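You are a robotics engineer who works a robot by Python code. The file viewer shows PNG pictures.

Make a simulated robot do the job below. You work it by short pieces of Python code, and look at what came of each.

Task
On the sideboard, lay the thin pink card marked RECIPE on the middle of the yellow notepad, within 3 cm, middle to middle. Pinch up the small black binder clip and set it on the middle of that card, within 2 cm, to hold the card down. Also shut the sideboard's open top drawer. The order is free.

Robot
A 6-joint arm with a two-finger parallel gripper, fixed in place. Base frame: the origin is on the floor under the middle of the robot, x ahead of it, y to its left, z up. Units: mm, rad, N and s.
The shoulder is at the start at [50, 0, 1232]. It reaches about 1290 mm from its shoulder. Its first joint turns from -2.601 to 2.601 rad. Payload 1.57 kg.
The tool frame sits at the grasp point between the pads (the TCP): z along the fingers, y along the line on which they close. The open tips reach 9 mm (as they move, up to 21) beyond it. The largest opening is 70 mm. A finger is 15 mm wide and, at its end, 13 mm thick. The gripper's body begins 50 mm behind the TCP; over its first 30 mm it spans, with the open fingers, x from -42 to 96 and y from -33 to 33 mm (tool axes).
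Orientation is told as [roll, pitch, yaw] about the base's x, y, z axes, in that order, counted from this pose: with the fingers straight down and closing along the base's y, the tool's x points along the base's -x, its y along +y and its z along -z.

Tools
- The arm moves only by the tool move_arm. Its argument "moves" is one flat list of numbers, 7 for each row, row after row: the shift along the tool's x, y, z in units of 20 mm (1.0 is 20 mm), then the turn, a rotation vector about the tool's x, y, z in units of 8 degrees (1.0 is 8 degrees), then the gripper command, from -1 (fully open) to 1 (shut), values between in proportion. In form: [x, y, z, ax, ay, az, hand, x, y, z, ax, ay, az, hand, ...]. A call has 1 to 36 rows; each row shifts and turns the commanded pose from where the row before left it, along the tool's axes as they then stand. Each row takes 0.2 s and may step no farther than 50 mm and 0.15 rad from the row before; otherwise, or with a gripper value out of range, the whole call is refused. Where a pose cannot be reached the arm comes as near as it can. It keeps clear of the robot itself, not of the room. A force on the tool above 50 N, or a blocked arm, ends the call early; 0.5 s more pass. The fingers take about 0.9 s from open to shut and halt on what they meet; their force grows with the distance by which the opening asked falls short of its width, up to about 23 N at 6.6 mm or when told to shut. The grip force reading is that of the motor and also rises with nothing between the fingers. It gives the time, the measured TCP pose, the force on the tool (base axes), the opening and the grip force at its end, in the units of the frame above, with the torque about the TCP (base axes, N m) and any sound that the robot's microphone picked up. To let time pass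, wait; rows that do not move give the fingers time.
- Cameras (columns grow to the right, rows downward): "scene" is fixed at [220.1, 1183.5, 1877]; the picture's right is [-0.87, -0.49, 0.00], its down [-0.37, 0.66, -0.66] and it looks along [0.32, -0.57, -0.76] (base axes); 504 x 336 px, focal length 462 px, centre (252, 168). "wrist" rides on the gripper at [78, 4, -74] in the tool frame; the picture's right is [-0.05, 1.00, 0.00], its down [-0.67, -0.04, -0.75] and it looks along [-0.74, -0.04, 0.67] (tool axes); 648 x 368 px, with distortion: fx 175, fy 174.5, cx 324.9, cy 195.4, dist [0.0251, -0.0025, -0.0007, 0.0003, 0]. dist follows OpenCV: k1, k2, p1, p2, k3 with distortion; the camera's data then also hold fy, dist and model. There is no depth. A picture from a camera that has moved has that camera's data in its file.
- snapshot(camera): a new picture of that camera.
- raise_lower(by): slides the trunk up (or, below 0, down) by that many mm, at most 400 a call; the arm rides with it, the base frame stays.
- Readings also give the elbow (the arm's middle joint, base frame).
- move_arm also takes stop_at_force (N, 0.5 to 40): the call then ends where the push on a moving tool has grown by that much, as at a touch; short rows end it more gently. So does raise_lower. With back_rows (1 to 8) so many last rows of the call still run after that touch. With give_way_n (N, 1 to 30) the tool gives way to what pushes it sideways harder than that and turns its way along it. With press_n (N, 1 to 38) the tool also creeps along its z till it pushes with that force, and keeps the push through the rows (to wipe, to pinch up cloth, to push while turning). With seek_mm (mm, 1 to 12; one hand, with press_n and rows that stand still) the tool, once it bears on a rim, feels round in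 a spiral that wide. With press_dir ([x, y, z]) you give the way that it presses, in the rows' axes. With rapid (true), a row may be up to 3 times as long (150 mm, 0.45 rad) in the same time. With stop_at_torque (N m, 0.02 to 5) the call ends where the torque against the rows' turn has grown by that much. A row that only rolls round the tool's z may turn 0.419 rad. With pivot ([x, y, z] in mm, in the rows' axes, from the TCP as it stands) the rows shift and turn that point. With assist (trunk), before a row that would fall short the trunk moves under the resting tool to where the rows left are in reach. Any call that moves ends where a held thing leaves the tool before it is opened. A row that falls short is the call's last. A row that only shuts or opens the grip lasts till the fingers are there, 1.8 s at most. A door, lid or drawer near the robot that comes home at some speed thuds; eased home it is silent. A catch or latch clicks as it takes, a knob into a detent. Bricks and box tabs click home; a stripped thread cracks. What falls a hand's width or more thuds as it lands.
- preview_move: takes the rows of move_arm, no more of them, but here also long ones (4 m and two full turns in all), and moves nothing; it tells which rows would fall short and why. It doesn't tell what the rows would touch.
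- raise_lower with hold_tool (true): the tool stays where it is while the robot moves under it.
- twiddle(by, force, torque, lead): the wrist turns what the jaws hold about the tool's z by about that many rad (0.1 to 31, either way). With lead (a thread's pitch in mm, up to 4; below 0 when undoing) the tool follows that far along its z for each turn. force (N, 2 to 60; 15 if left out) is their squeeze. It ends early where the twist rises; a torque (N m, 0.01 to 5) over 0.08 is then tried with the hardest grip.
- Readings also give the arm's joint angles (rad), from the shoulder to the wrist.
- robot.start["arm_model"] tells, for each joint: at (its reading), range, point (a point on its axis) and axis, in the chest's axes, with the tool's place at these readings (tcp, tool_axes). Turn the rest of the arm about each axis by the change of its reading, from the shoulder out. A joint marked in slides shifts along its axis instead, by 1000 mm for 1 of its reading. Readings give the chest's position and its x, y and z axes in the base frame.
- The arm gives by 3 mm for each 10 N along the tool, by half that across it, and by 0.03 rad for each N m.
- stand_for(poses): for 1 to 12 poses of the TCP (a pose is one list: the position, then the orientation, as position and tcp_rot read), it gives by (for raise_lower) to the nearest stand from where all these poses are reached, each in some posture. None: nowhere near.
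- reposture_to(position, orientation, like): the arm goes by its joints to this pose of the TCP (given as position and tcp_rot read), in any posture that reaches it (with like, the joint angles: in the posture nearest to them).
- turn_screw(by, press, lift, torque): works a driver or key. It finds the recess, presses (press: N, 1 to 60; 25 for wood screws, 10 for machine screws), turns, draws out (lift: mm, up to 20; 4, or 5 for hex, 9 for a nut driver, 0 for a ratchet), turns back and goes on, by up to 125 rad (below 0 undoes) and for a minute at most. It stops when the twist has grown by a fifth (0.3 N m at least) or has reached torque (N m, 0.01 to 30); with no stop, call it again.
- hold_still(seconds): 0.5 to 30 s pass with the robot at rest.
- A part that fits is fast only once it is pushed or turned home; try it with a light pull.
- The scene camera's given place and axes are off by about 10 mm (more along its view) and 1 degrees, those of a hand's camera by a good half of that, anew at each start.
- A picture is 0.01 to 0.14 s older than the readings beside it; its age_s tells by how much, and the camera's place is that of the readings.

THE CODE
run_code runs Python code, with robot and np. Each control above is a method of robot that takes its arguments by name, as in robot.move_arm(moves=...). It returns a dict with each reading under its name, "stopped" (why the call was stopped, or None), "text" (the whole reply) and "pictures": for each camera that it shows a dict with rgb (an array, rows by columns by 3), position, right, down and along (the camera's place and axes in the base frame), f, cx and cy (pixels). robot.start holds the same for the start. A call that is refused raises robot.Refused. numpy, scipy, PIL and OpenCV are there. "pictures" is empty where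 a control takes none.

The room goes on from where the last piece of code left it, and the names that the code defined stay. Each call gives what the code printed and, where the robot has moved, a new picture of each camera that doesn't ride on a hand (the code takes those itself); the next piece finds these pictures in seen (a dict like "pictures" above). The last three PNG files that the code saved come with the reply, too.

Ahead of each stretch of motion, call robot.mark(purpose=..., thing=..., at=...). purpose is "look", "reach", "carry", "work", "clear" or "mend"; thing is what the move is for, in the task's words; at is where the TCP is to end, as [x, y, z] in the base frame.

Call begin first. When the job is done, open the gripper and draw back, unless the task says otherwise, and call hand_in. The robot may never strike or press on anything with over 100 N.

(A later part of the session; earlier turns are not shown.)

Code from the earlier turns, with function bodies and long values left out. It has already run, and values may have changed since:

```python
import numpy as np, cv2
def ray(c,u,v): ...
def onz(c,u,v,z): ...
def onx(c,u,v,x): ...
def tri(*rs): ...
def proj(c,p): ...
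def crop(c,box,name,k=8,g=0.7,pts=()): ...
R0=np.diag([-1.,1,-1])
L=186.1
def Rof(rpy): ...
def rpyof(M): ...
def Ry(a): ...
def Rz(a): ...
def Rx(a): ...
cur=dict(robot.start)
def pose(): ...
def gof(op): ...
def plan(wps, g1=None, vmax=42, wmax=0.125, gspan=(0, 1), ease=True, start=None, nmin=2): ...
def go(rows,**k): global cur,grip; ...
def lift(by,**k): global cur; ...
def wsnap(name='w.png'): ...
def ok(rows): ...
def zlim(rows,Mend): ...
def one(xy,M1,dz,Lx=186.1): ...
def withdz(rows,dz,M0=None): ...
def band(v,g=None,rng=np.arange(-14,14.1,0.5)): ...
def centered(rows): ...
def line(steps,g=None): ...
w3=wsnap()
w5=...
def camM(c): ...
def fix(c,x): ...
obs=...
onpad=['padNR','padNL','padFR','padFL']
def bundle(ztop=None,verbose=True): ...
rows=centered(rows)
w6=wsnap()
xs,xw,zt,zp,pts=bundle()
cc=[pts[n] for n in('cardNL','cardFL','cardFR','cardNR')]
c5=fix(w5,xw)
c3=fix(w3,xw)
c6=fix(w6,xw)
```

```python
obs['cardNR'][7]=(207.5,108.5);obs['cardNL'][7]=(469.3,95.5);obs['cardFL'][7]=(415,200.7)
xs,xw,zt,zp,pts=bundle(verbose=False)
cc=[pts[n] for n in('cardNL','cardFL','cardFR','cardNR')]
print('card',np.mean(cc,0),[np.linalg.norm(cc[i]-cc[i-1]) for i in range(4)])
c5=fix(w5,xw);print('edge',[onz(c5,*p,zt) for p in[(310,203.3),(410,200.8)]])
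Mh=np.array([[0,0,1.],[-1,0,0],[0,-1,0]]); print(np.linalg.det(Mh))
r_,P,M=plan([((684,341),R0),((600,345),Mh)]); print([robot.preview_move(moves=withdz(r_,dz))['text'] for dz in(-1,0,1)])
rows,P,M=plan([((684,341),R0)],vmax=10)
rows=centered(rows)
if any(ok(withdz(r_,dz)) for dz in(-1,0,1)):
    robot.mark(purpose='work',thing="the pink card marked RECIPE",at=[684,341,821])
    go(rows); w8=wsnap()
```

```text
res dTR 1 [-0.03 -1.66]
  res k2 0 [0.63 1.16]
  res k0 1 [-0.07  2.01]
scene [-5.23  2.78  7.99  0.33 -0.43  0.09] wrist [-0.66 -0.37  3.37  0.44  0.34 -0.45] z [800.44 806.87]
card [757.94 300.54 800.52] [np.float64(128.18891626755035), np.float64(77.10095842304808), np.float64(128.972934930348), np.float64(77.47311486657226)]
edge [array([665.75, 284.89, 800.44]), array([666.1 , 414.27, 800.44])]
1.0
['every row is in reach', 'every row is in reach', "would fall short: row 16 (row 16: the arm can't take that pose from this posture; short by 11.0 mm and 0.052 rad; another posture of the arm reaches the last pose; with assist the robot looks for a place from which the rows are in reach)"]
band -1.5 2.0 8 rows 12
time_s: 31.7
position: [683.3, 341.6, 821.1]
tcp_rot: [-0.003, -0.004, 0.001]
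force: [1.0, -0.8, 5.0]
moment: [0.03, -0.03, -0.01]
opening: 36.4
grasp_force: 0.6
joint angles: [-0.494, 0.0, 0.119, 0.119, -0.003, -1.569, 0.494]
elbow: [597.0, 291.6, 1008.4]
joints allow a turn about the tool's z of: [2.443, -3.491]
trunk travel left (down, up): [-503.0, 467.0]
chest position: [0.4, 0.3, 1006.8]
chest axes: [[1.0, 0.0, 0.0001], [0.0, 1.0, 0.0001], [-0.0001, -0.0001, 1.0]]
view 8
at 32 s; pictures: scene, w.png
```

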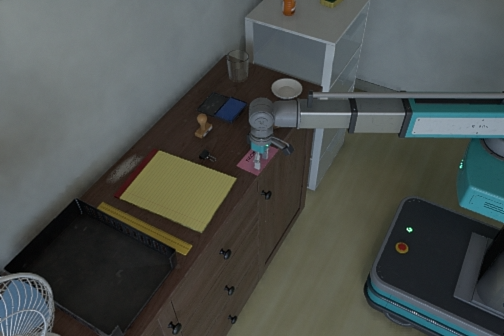

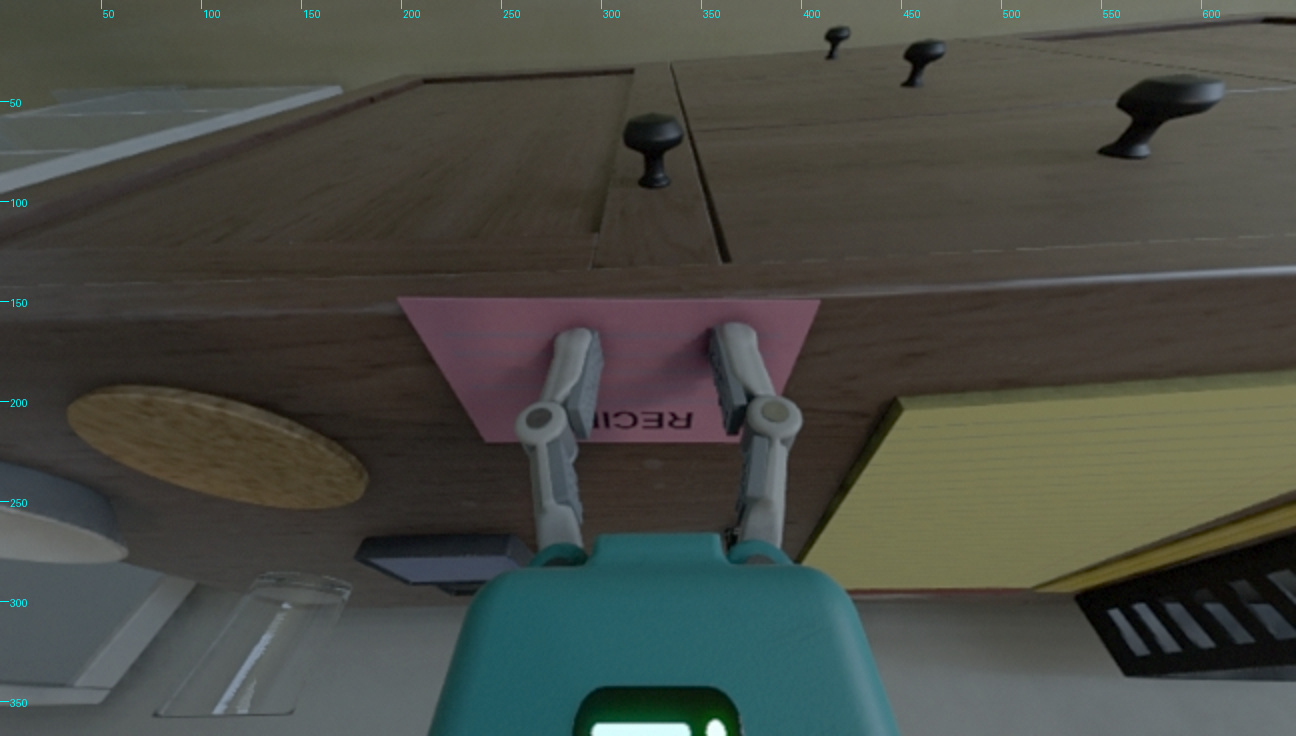

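```python
c8=fix(w8,xw)
q=[onz(c8,*p,zt) for p in[(198,148.3),(410.5,149.5),(242.3,220.7)]];print(q,(q[1]+q[2])/2)
print('edge',[onz(c8,*p,zt) for p in[(150,156),(420,146.5),(500,142.5),(600,137.3)]])
crop(w8,(170,110,470,240),'a.png',5,g=0.55)
```

```text
[array([662.29, 263.71, 800.44]), array([668.22, 392.92, 800.44]), array([740.8 , 259.38, 800.44])] [704.51 326.15 800.44]
edge [array([666.86, 230.78, 800.44]), array([666.38, 397.89, 800.44]), array([666.09, 442.73, 800.44]), array([665.76, 494.53, 800.44])]
at 32 s; pictures: a.png
```

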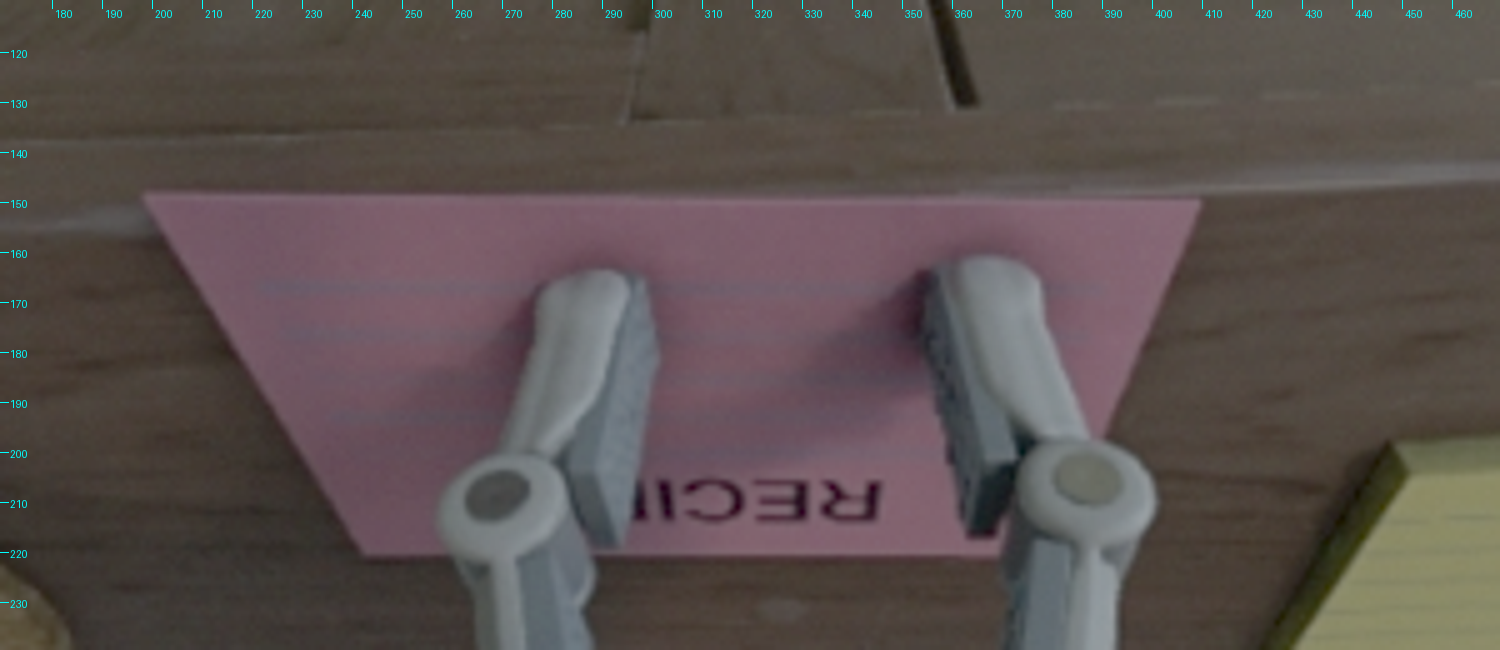

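```python
robot.mark(purpose='reach',thing="the pink card marked RECIPE",at=[727,326,821])
lift(10)
rows,P,M=plan([((727,326),Rz(-2.5)@R0)],vmax=25)
go(centered(rows))
lift(-10.3); w9=wsnap('w9.png')
print(cur['force'])
if 2<cur['force'][2]<14:
    rows,P,M=plan([((701,329),Rz(-1)@R0)],vmax=4)
    robot.mark(purpose='work',thing="the pink card marked RECIPE",at=[701,329,821])
    go(centered(rows)); w10=wsnap()
```

```text
time_s: 32.5
position: [683.5, 341.1, 831.3]
tcp_rot: [-0.003, -0.003, 0.001]
force: [0.1, -0.7, 0.3]
moment: [0.0, 0.0, 0.0]
opening: 36.4
grasp_force: 0.0
joint angles: [-0.494, 0.0, 0.119, 0.119, -0.002, -1.571, 0.492]
elbow: [594.2, 292.9, 1014.5]
trunk travel left (down, up): [-513.0, 457.0]
chest position: [0.2, 0.0, 1017.2]
chest axes: [[1.0, 0.0, -0.0001], [0.0, 1.0, -0.0001], [0.0001, 0.0001, 1.0]]
band -2.0 2.0 9 rows 4
time_s: 33.6
position: [727.0, 326.5, 830.7]
tcp_rot: [0.004, 0.005, -0.045]
force: [0.5, 0.0, 0.7]
moment: [0.05, 0.03, -0.01]
opening: 36.4
grasp_force: 0.1
joint angles: [-0.447, 0.0, 0.136, 0.136, 0.007, -1.573, 0.49]
elbow: [638.6, 280.7, 1015.2]
joints allow a turn about the tool's z of: [2.443, -3.491]
trunk travel left (down, up): [-513.0, 457.0]
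chest position: [0.3, -0.1, 1017.4]
chest axes: [[1.0, 0.0, -0.0002], [0.0, 1.0, 0.0], [0.0002, 0.0, 1.0]]
time_s: 34.2
position: [727.5, 325.5, 820.2]
tcp_rot: [0.004, 0.002, -0.044]
force: [0.4, 0.3, 4.4]
moment: [-0.09, 0.0, 0.0]
opening: 36.7
grasp_force: 0.5
joint angles: [-0.447, 0.0, 0.136, 0.136, 0.005, -1.571, 0.49]
elbow: [637.1, 281.3, 1006.5]
trunk travel left (down, up): [-503.0, 467.0]
chest position: [-1.4, -0.0, 1006.6]
chest axes: [[1.0, 0.0, 0.0004], [0.0, 1.0, 0.0002], [-0.0004, -0.0002, 1.0]]
view 9
[0.4, 0.3, 4.4]
band -3.0 2.5 11 rows 9
time_s: 36.4
position: [701.2, 327.9, 821.5]
tcp_rot: [0.0, -0.004, -0.025]
force: [1.4, 0.0, 3.6]
moment: [-0.03, -0.04, 0.02]
opening: 36.7
grasp_force: 0.2
joint angles: [-0.468, 0.0, 0.124, 0.124, 0.0, -1.569, 0.492]
elbow: [612.5, 285.8, 1009.0]
joints allow a turn about the tool's z of: [2.443, -3.491]
trunk travel left (down, up): [-503.0, 467.0]
chest position: [-1.2, 0.1, 1007.0]
chest axes: [[1.0, 0.0, 0.0002], [0.0, 1.0, 0.0001], [-0.0002, -0.0001, 1.0]]
view 10
at 36 s; pictures: scene, w9.png, w.png
```

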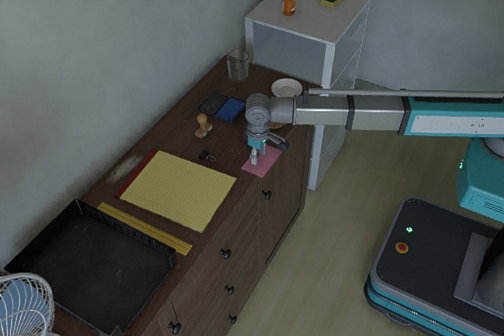

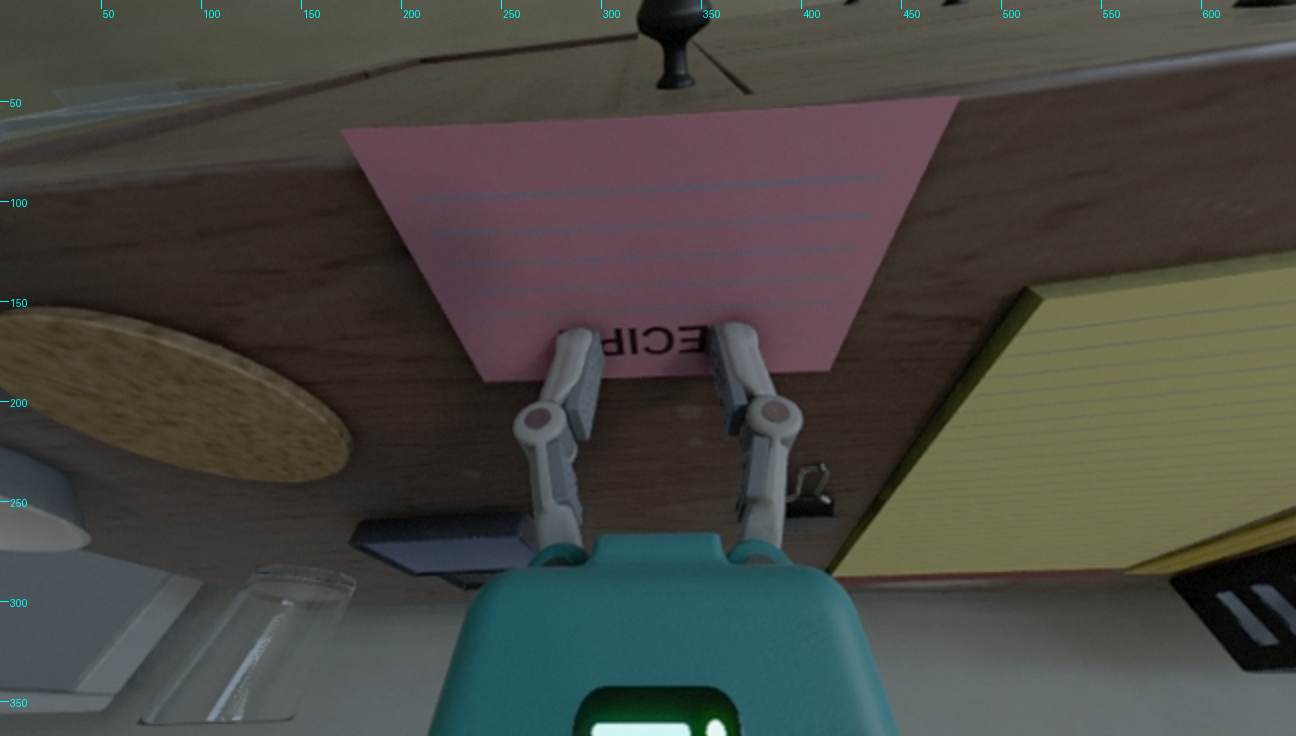

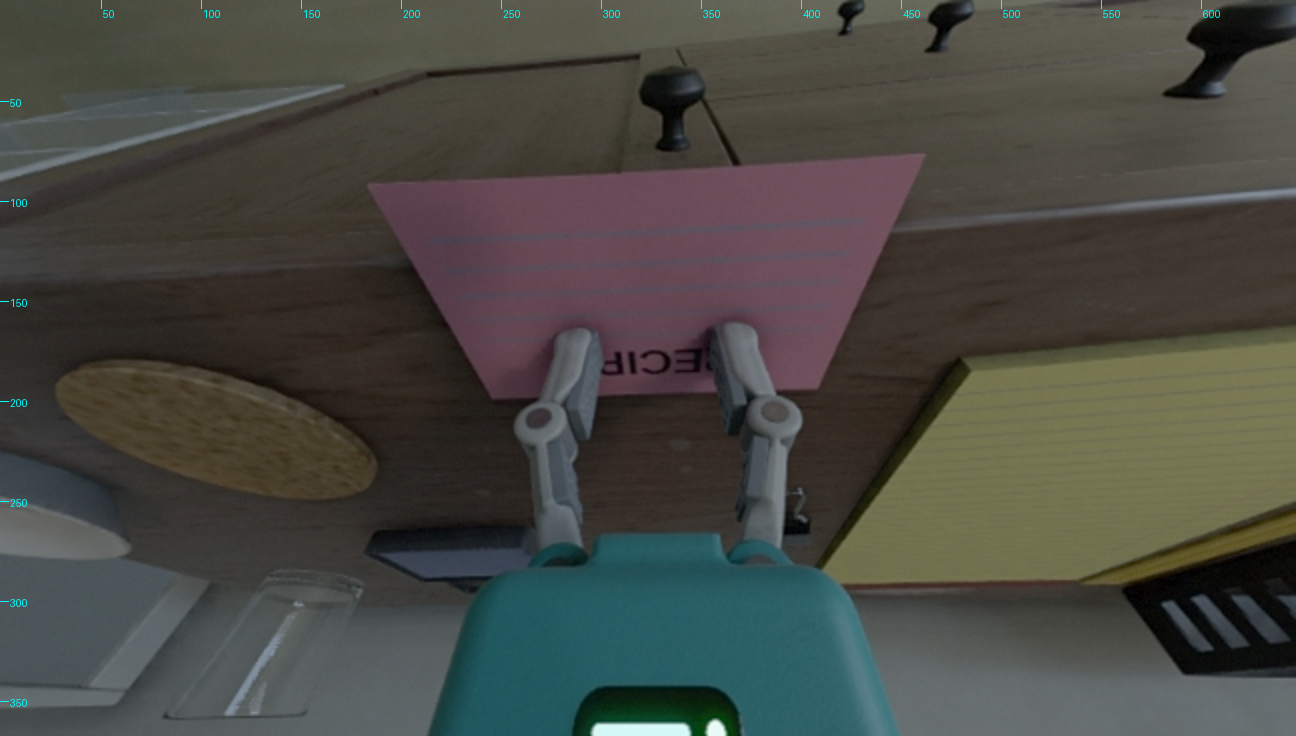

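```python
c=fix(w10,xw)
q=np.array([onz(c,*p,zt) for p in[(183.7,92),(462.5,76.5),(409,194),(246,199.5)]]);print(q,q.mean(0))
print('edge',[onz(c,*p,zt) for p in[(150,134),(200,130.5),(450,112),(500,107.5),(600,99.5)]])
crop(w10,(150,60,490,210),'a.png',4,g=0.55)
```

```text
[[649.7  264.42 800.44]
 [652.2  393.32 800.44]
 [730.1  392.31 800.44]
 [728.09 262.01 800.44]] [690.02 328.02 800.44]
edge [array([669.23, 231.36, 800.44]), array([668.7 , 260.43, 800.44]), array([667.72, 395.05, 800.44]), array([667.52, 418.65, 800.44]), array([667.71, 462.88, 800.44])]
at 36 s; pictures: a.png
```

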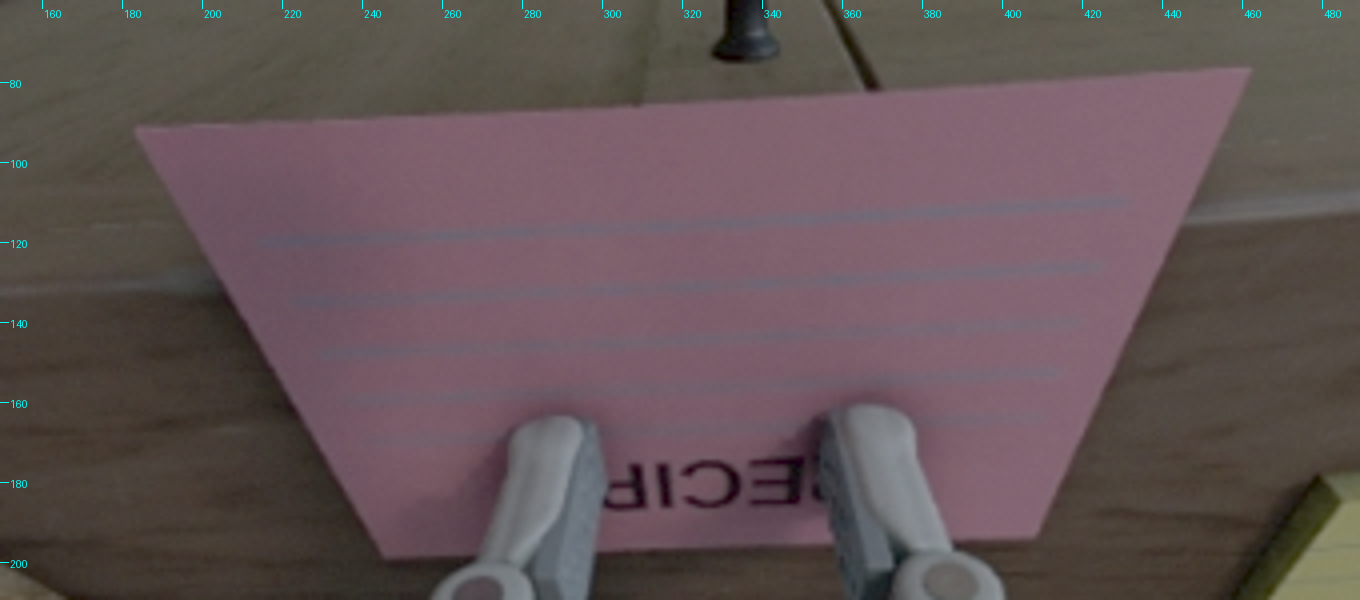

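```python
rows,P,M=plan([((687,329),Rz(0)@R0)],vmax=5)
robot.mark(purpose='work',thing="the pink card marked RECIPE",at=[687,329,821])
go(centered(rows)); w11=wsnap()
def pinkquad(c):
    a=c['rgb'].astype(float); m=((a[...,0]>1.25*a[...,1])&(a[...,2]>1.05*a[...,1])&(a[...,0]>50)).astype(np.uint8)
    n,lab,st,_=cv2.connectedComponentsWithStats(m); m=(lab==1+np.argmax(st[1:,4])).astype(np.uint8)
    h=cv2.convexHull(cv2.findNonZero(m))
    for e in np.arange(1,20,.5):
        ap=cv2.approxPolyDP(h,e,True)
        if len(ap)<=4:break
    return ap[:,0].astype(float)
c=fix(w11,xw); qq=pinkquad(w11); q=np.array([onz(c,*p,zt) for p in qq]);print(qq,q,q.mean(0))
crop(w11,(150,80,490,230),'a.png',4,g=0.55,pts=qq)
```

```text
band -3.0 2.5 11 rows 5
time_s: 37.7
position: [686.8, 329.7, 821.8]
tcp_rot: [0.0, -0.002, 0.001]
force: [1.3, -0.9, 5.7]
moment: [0.03, -0.07, -0.03]
opening: 36.7
grasp_force: 0.6
joint angles: [-0.478, 0.0, 0.119, 0.119, 0.0, -1.573, 0.48]
elbow: [599.1, 288.4, 1007.2]
joints allow a turn about the tool's z of: [2.443, -3.491]
trunk travel left (down, up): [-503.0, 467.0]
chest position: [-1.2, 0.1, 1007.0]
chest axes: [[1.0, 0.0, 0.0001], [0.0, 1.0, 0.0001], [-0.0001, -0.0001, 1.0]]
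view 11
[[453.  90.]
 [405. 198.]
 [248. 202.]
 [190. 107.]] [[640.54 393.16 800.44]
 [718.09 393.7  800.44]
 [717.82 265.08 800.44]
 [642.68 263.71 800.44]] [679.78 328.91 800.44]
at 38 s; pictures: scene, w.png, a.png
```

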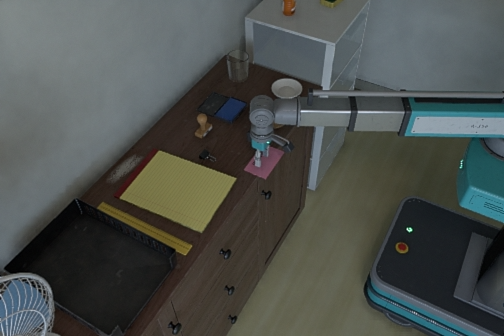

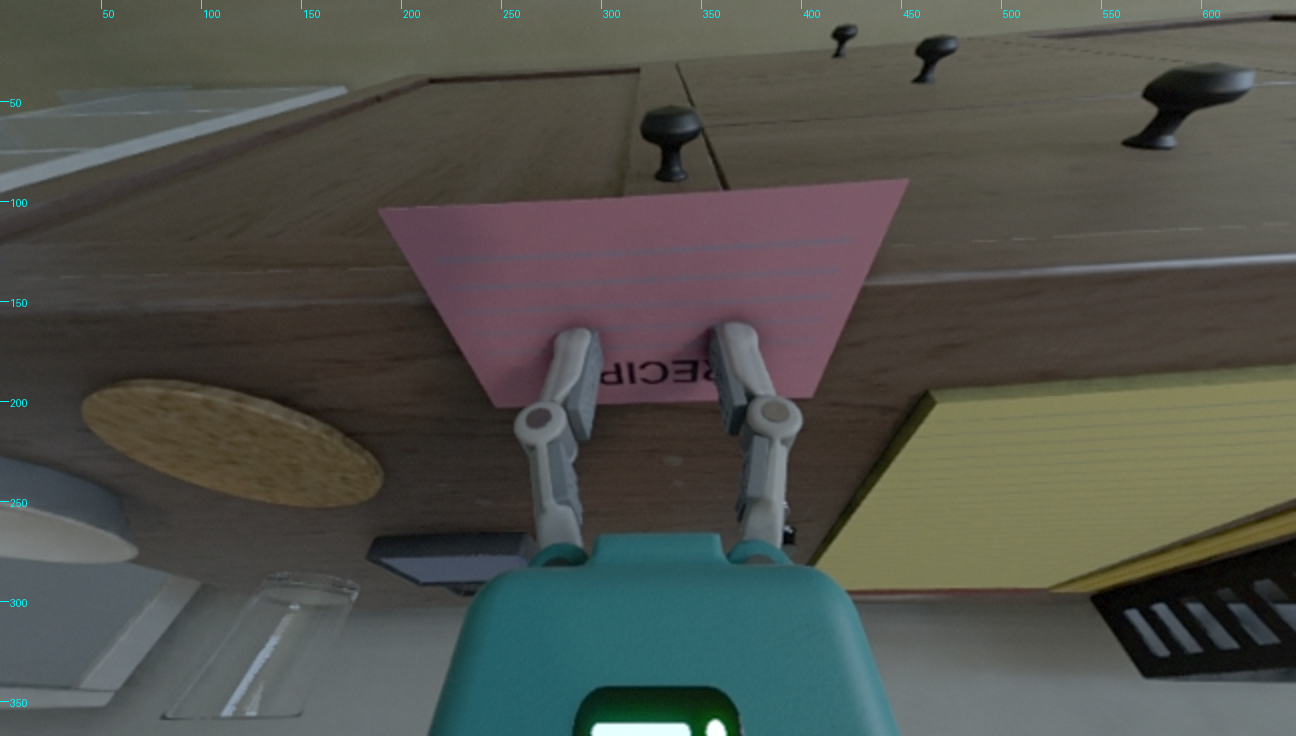

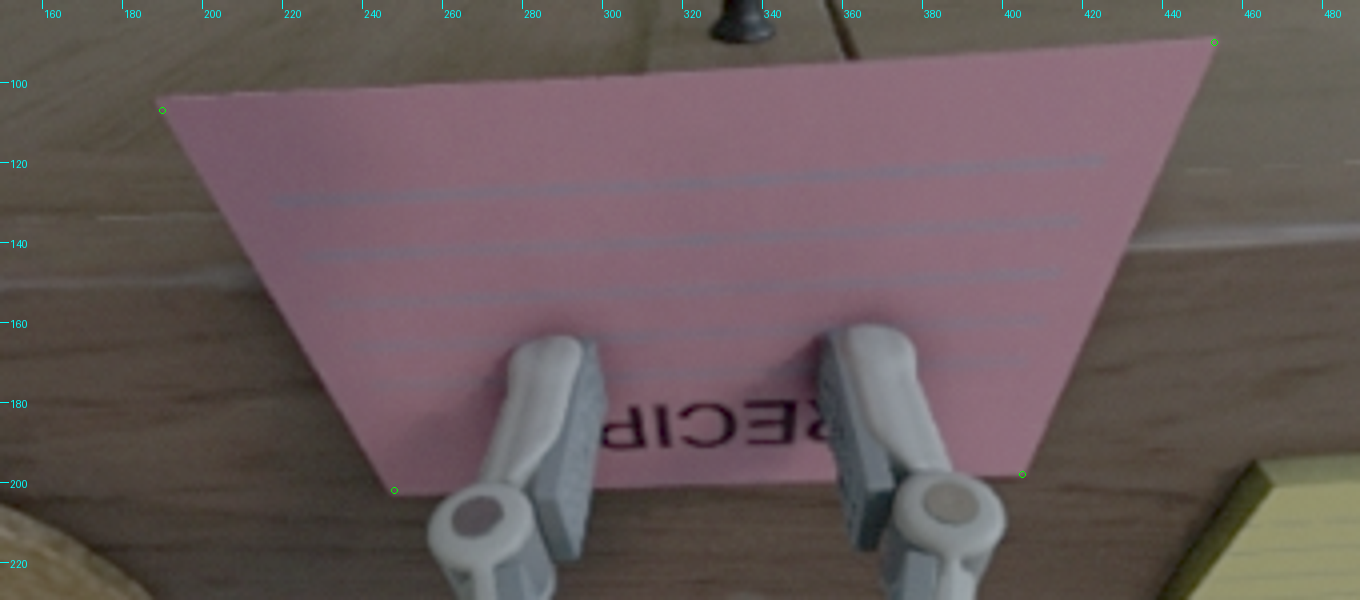

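```python
robot.mark(purpose='reach',thing="the pink card marked RECIPE",at=[600,329,802])
lift(15)
rows,P,M=plan([((600,329),Mh)],g1=gof(30))
W=P-L*M[:,:,2];print(np.c_[P,np.hypot(W[:,0]-50,W[:,1])])
go(centered(rows)); w12=wsnap()
```

```text
time_s: 38.6
position: [687.1, 330.4, 836.6]
tcp_rot: [-0.001, 0.004, 0.001]
force: [-0.8, 0.2, 0.4]
moment: [0.01, -0.02, -0.01]
opening: 36.7
grasp_force: 0.1
joint angles: [-0.478, 0.0, 0.119, 0.119, 0.0, -1.574, 0.478]
elbow: [598.6, 282.1, 1022.2]
trunk travel left (down, up): [-518.0, 452.0]
chest position: [-0.1, -0.3, 1023.2]
chest axes: [[1.0, 0.0, -0.0001], [0.0, 1.0, -0.0001], [0.0001, 0.0001, 1.0]]
[[ 685.39  330.37  836.69  714.96]
 [ 681.98  330.32  837.5   707.8 ]
 [ 676.85  330.24  840.28  696.55]
 [ 671.73  330.15  844.88  684.72]
 [ 666.61  330.07  851.24  672.38]
 [ 661.48  329.99  859.26  659.58]
 [ 656.36  329.91  868.82  646.36]
 [ 651.24  329.82  879.78  632.77]
 [ 646.11  329.74  891.97  618.86]
 [ 640.99  329.66  905.2   604.66]
 [ 635.86  329.58  919.28  590.23]
 [ 630.74  329.49  933.98  575.63]
 [ 625.62  329.41  949.09  560.95]
 [ 620.49  329.33  964.38  546.29]
 [ 615.37  329.25  979.61  531.76]
 [ 610.25  329.16  994.56  517.51]
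 [ 605.12  329.08 1009.    503.72]
 [ 601.71  329.03 1018.23  494.87]
 [ 600.    329.   1022.7   490.58]]
band -2.5 1.5 9 rows 19
time_s: 42.8
position: [599.2, 327.9, 1020.2]
tcp_rot: [-1.565, -0.007, 1.575]
force: [-0.7, 0.6, 1.3]
moment: [-0.01, 0.01, -0.05]
opening: 30.7
grasp_force: 0.0
joint angles: [-0.733, 0.0, 0.003, 0.003, -1.559, -0.73, -0.002]
elbow: [339.8, 258.6, 1023.3]
joints allow a turn about the tool's z of: [2.967, -2.967]
trunk travel left (down, up): [-518.0, 452.0]
chest position: [-0.2, -0.3, 1023.2]
chest axes: [[1.0, 0.0, 0.0], [0.0, 1.0, -0.0001], [0.0, 0.0001, 1.0]]
view 12
at 43 s; pictures: scene, w.png
```

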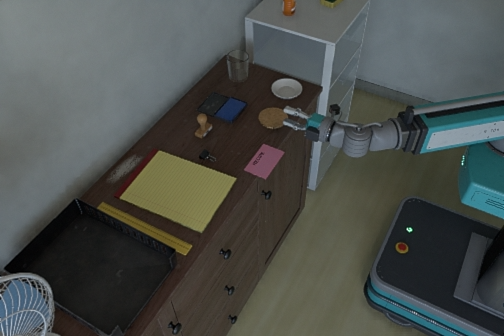

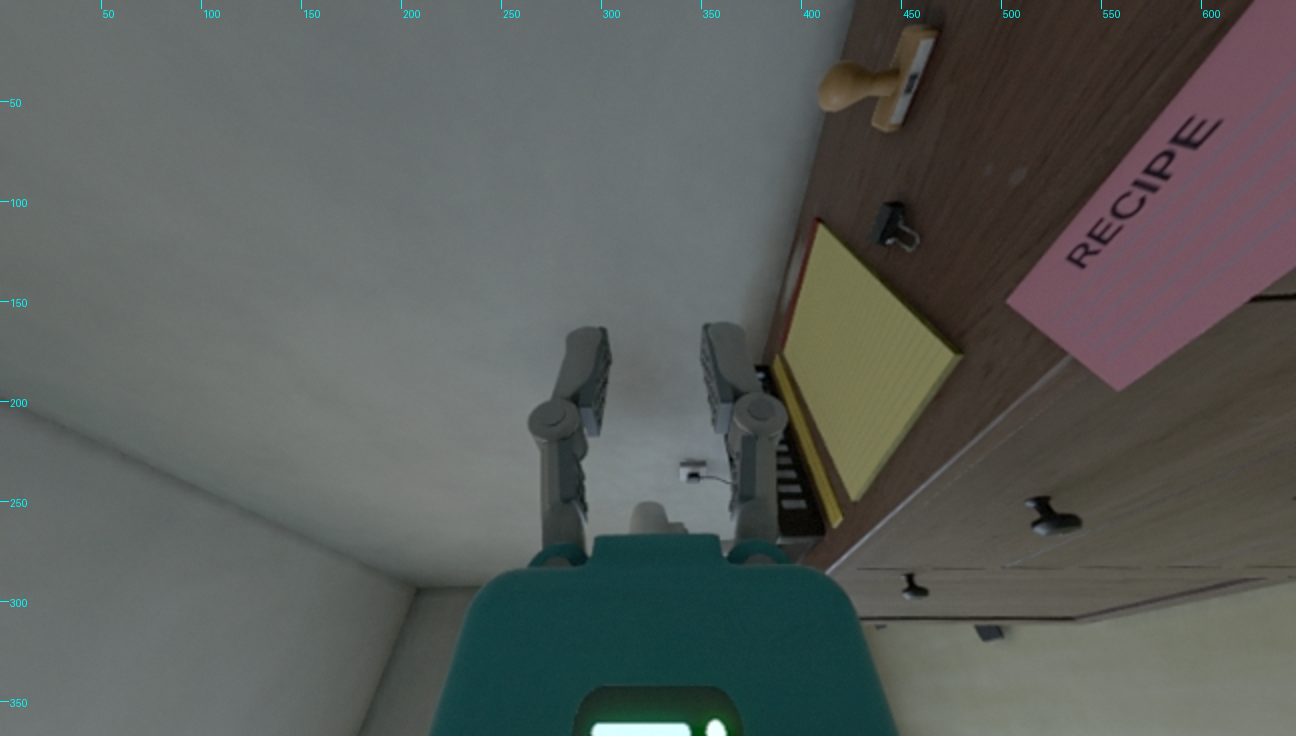

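```python
c=fix(w12,xw);print([onz(c,*p,zt) for p in[(559,195),(502.5,150.5)]])
robot.mark(purpose='reach',thing="the pink card marked RECIPE",at=[600,329,802])
lift(-219.5); w13=wsnap()
c=fix(w13,xw); p,Mc=pose()
crop(w13,(250,20,400,280),'a.png',5,g=0.55,pts=[proj(c,x) for x in([641,265,801],[641,393,801],[641,329,801],[718,393,801],p+20*Mc[:,2])])
```

```text
[array([642.96, 391.37, 800.44]), array([719.99, 392.41, 800.44])]
time_s: 45.6
position: [599.2, 328.4, 801.4]
tcp_rot: [-1.567, -0.001, 1.574]
force: [-0.7, 0.6, 0.8]
moment: [0.01, -0.02, 0.0]
opening: 30.7
grasp_force: 0.1
joint angles: [-0.735, 0.0, 0.005, 0.005, -1.564, -0.73, -0.002]
elbow: [339.5, 259.8, 804.3]
trunk travel left (down, up): [-298.0, 672.0]
chest position: [0.1, 0.4, 802.8]
chest axes: [[1.0, 0.0, -0.0001], [0.0, 1.0, -0.0001], [0.0001, 0.0001, 1.0]]
view 13
at 46 s; pictures: scene, w.png, a.png
```

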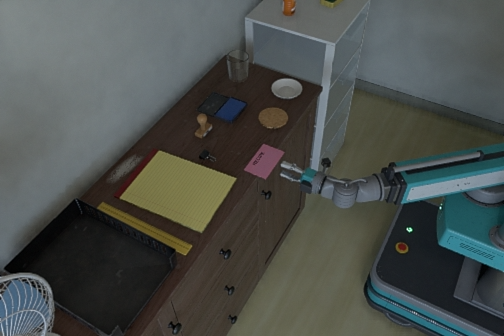

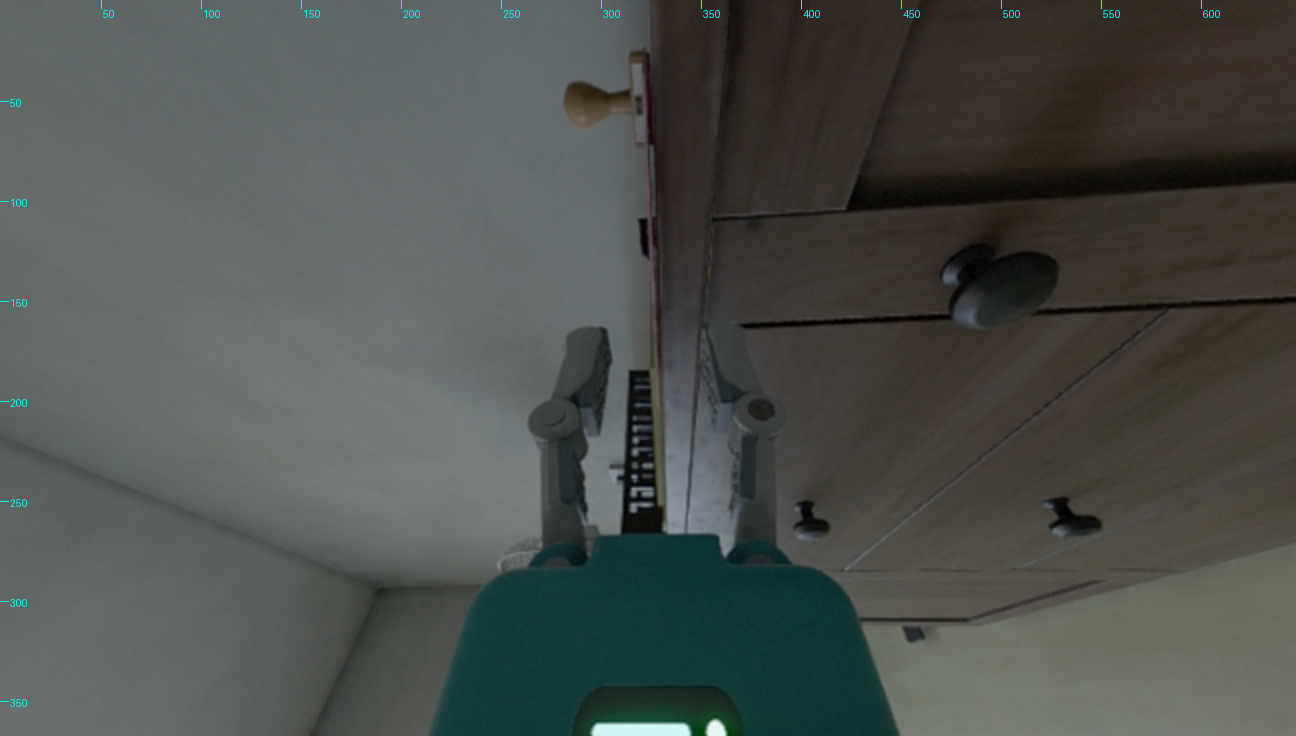

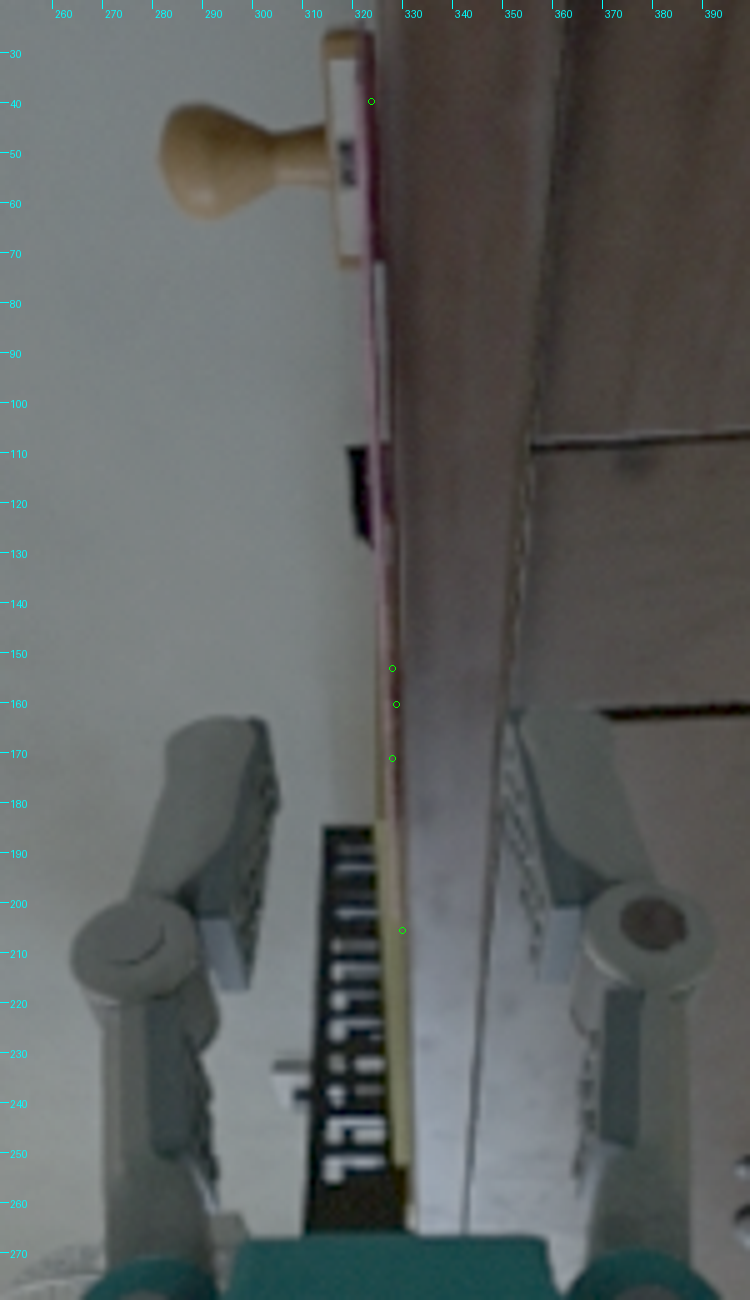

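```python
rows,P,M=plan([((637.5,328.5),Mh)],vmax=14)
rows=centered(rows)
for op in(22,14,7,0): rows+=[0,0,0,0,0,0,gof(op)]
robot.mark(purpose='reach',thing="the pink card marked RECIPE",at=[637.5,328.5,802])
go(rows); w14=wsnap()
crop(w14,(250,20,400,280),'a.png',5,g=0.55)
s_=robot.snapshot(camera='scene')['pictures']['scene'];crop(s_,(230,130,330,210),'b.png',10)
```

```text
band -3.0 3.0 13 rows 5
time_s: 48.9
position: [636.2, 326.9, 802.0]
tcp_rot: [-1.569, -0.001, 1.575]
force: [-0.1, -0.3, -0.1]
mean force: [0.0, 0.19, 0.11]
moment: [-0.03, 0.02, -0.02]
opening: 2.2
grasp_force: 20.3
joint angles: [-0.684, 0.0, 0.019, 0.019, -1.567, -0.681, 0.0]
elbow: [369.9, 261.9, 802.8]
joints allow a turn about the tool's z of: [2.967, -2.967]
trunk travel left (down, up): [-298.0, 672.0]
chest position: [-1.5, 0.4, 802.8]
chest axes: [[1.0, 0.0, 0.0], [0.0, 1.0, 0.0], [0.0, 0.0, 1.0]]
view 14
at 49 s; pictures: scene, w.png, a.png, b.png
```

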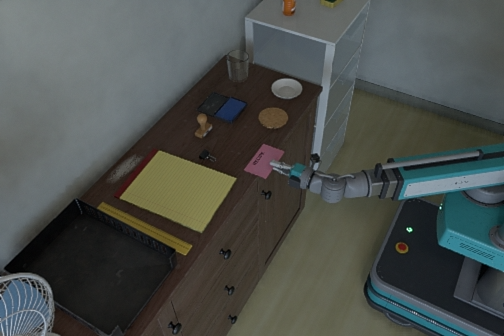

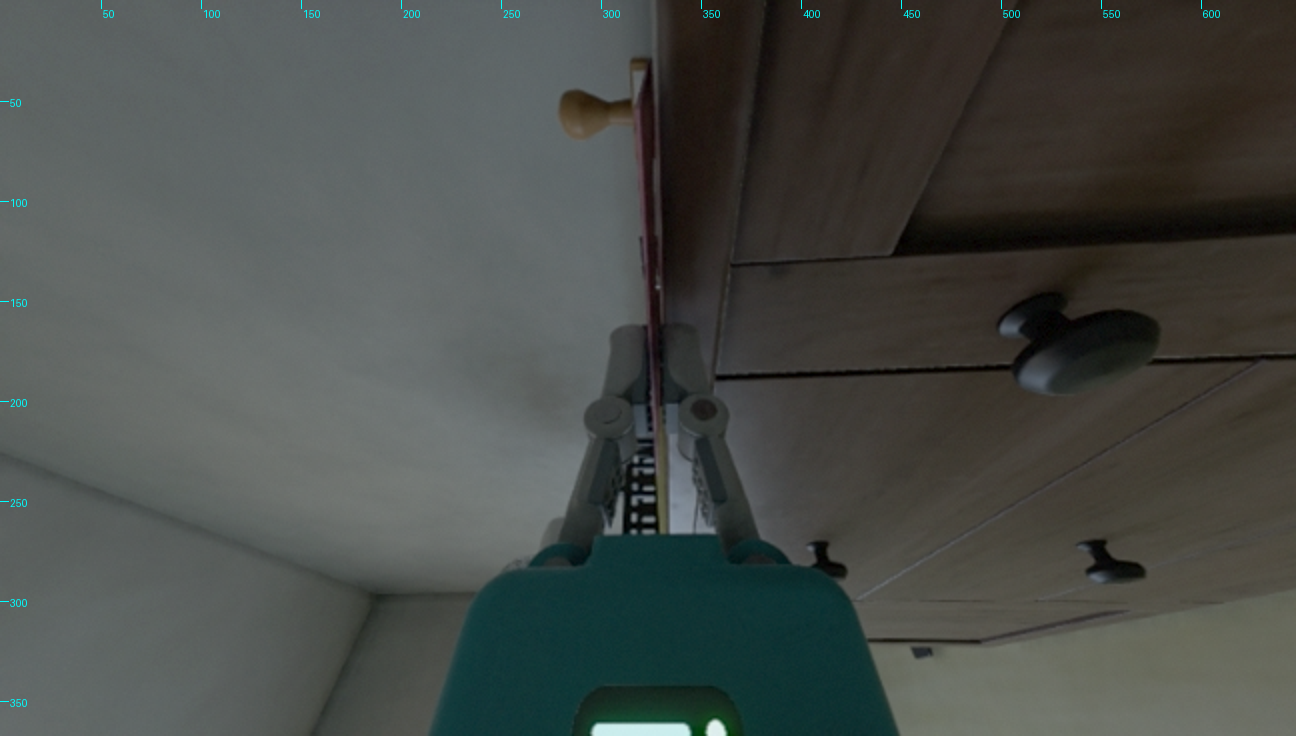

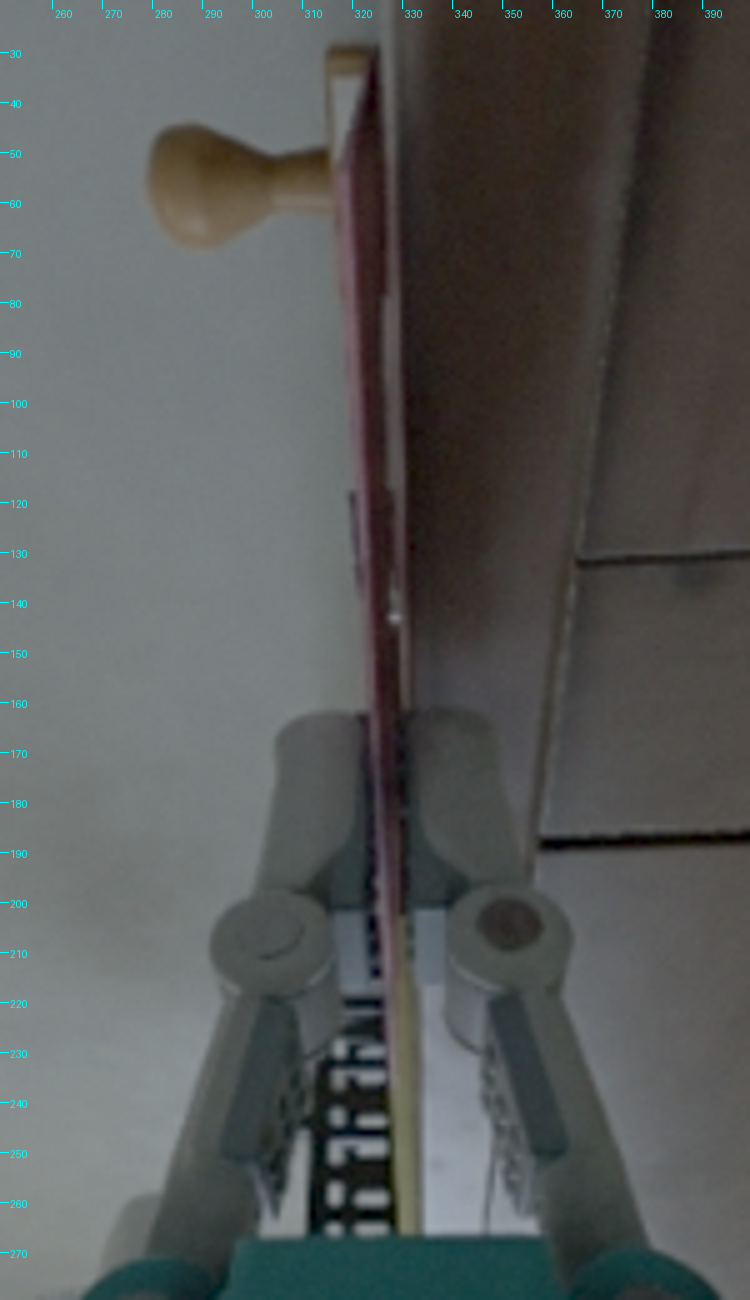

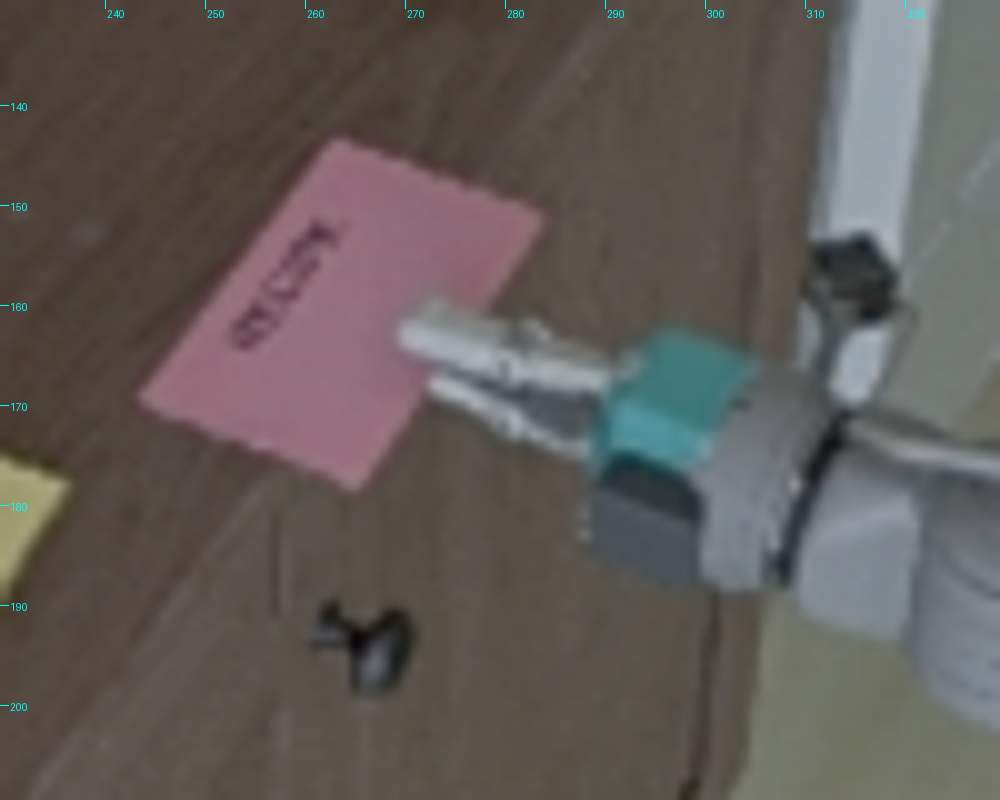

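```python
pc=np.mean([pts[n] for n in onpad],0); print(pc)
al=43; Mp=Rz(4)@Ry(al)@Mh; print(Mp)
far=pc+Rz(4)@[38,0,1.5]
tp=far-80.5*Mp[:,2]+1.5*Mp[:,0]; print(tp, tp-L*Mp[:,2])
robot.mark(purpose='carry',thing="the pink card marked RECIPE",at=[float(x) for x in tp])
lift(209); w15=wsnap('w15.png'); s15=robot.snapshot(camera='scene')['pictures']['scene']
if cur['opening']>1 and not cur['stopped']:
    rows,P,M=plan([(tp[:2],Mp)],vmax=34)
    go(centered(rows)); w16=wsnap()
    s16=robot.snapshot(camera='scene')['pictures']['scene'];crop(s16,(110,120,250,240),'b.png',9)
```

```text
[854.77 551.92 806.87]
[[ 0.07 -0.68  0.73]
 [-1.   -0.05  0.05]
 [ 0.   -0.73 -0.68]]
[834.05 548.96 863.27] [698.28 539.47 990.19]
time_s: 51.8
position: [637.2, 328.6, 1011.1]
tcp_rot: [-1.571, -0.001, 1.575]
force: [-0.3, 0.6, 0.0]
moment: [0.0, 0.01, 0.06]
opening: 2.2
grasp_force: 19.7
joint angles: [-0.684, 0.0, 0.019, 0.019, -1.571, -0.681, 0.002]
elbow: [373.1, 263.3, 1010.9]
trunk travel left (down, up): [-507.0, 463.0]
chest position: [-0.2, -0.2, 1011.6]
chest axes: [[1.0, 0.0, 0.0], [0.0, 1.0, -0.0001], [0.0, 0.0001, 1.0]]
view 15
band -1.5 2.5 9 rows 12
time_s: 54.7
position: [834.1, 545.9, 884.5]
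tcp_rot: [-0.824, -0.004, 1.638]
force: [0.8, 0.2, -0.8]
moment: [-0.03, -0.02, 0.02]
opening: 2.2
grasp_force: 20.5
joint angles: [-0.691, 0.0, 0.182, 0.182, -0.564, -0.932, -0.752]
elbow: [617.3, 474.3, 1010.9]
joints allow a turn about the tool's z of: [0.0, 0.0]
trunk travel left (down, up): [-507.0, 463.0]
chest position: [-0.1, -0.2, 1011.7]
chest axes: [[1.0, 0.0, -0.0001], [0.0, 1.0, -0.0001], [0.0001, 0.0001, 1.0]]
view 16
at 55 s; pictures: scene, w15.png, w.png, b.png
```

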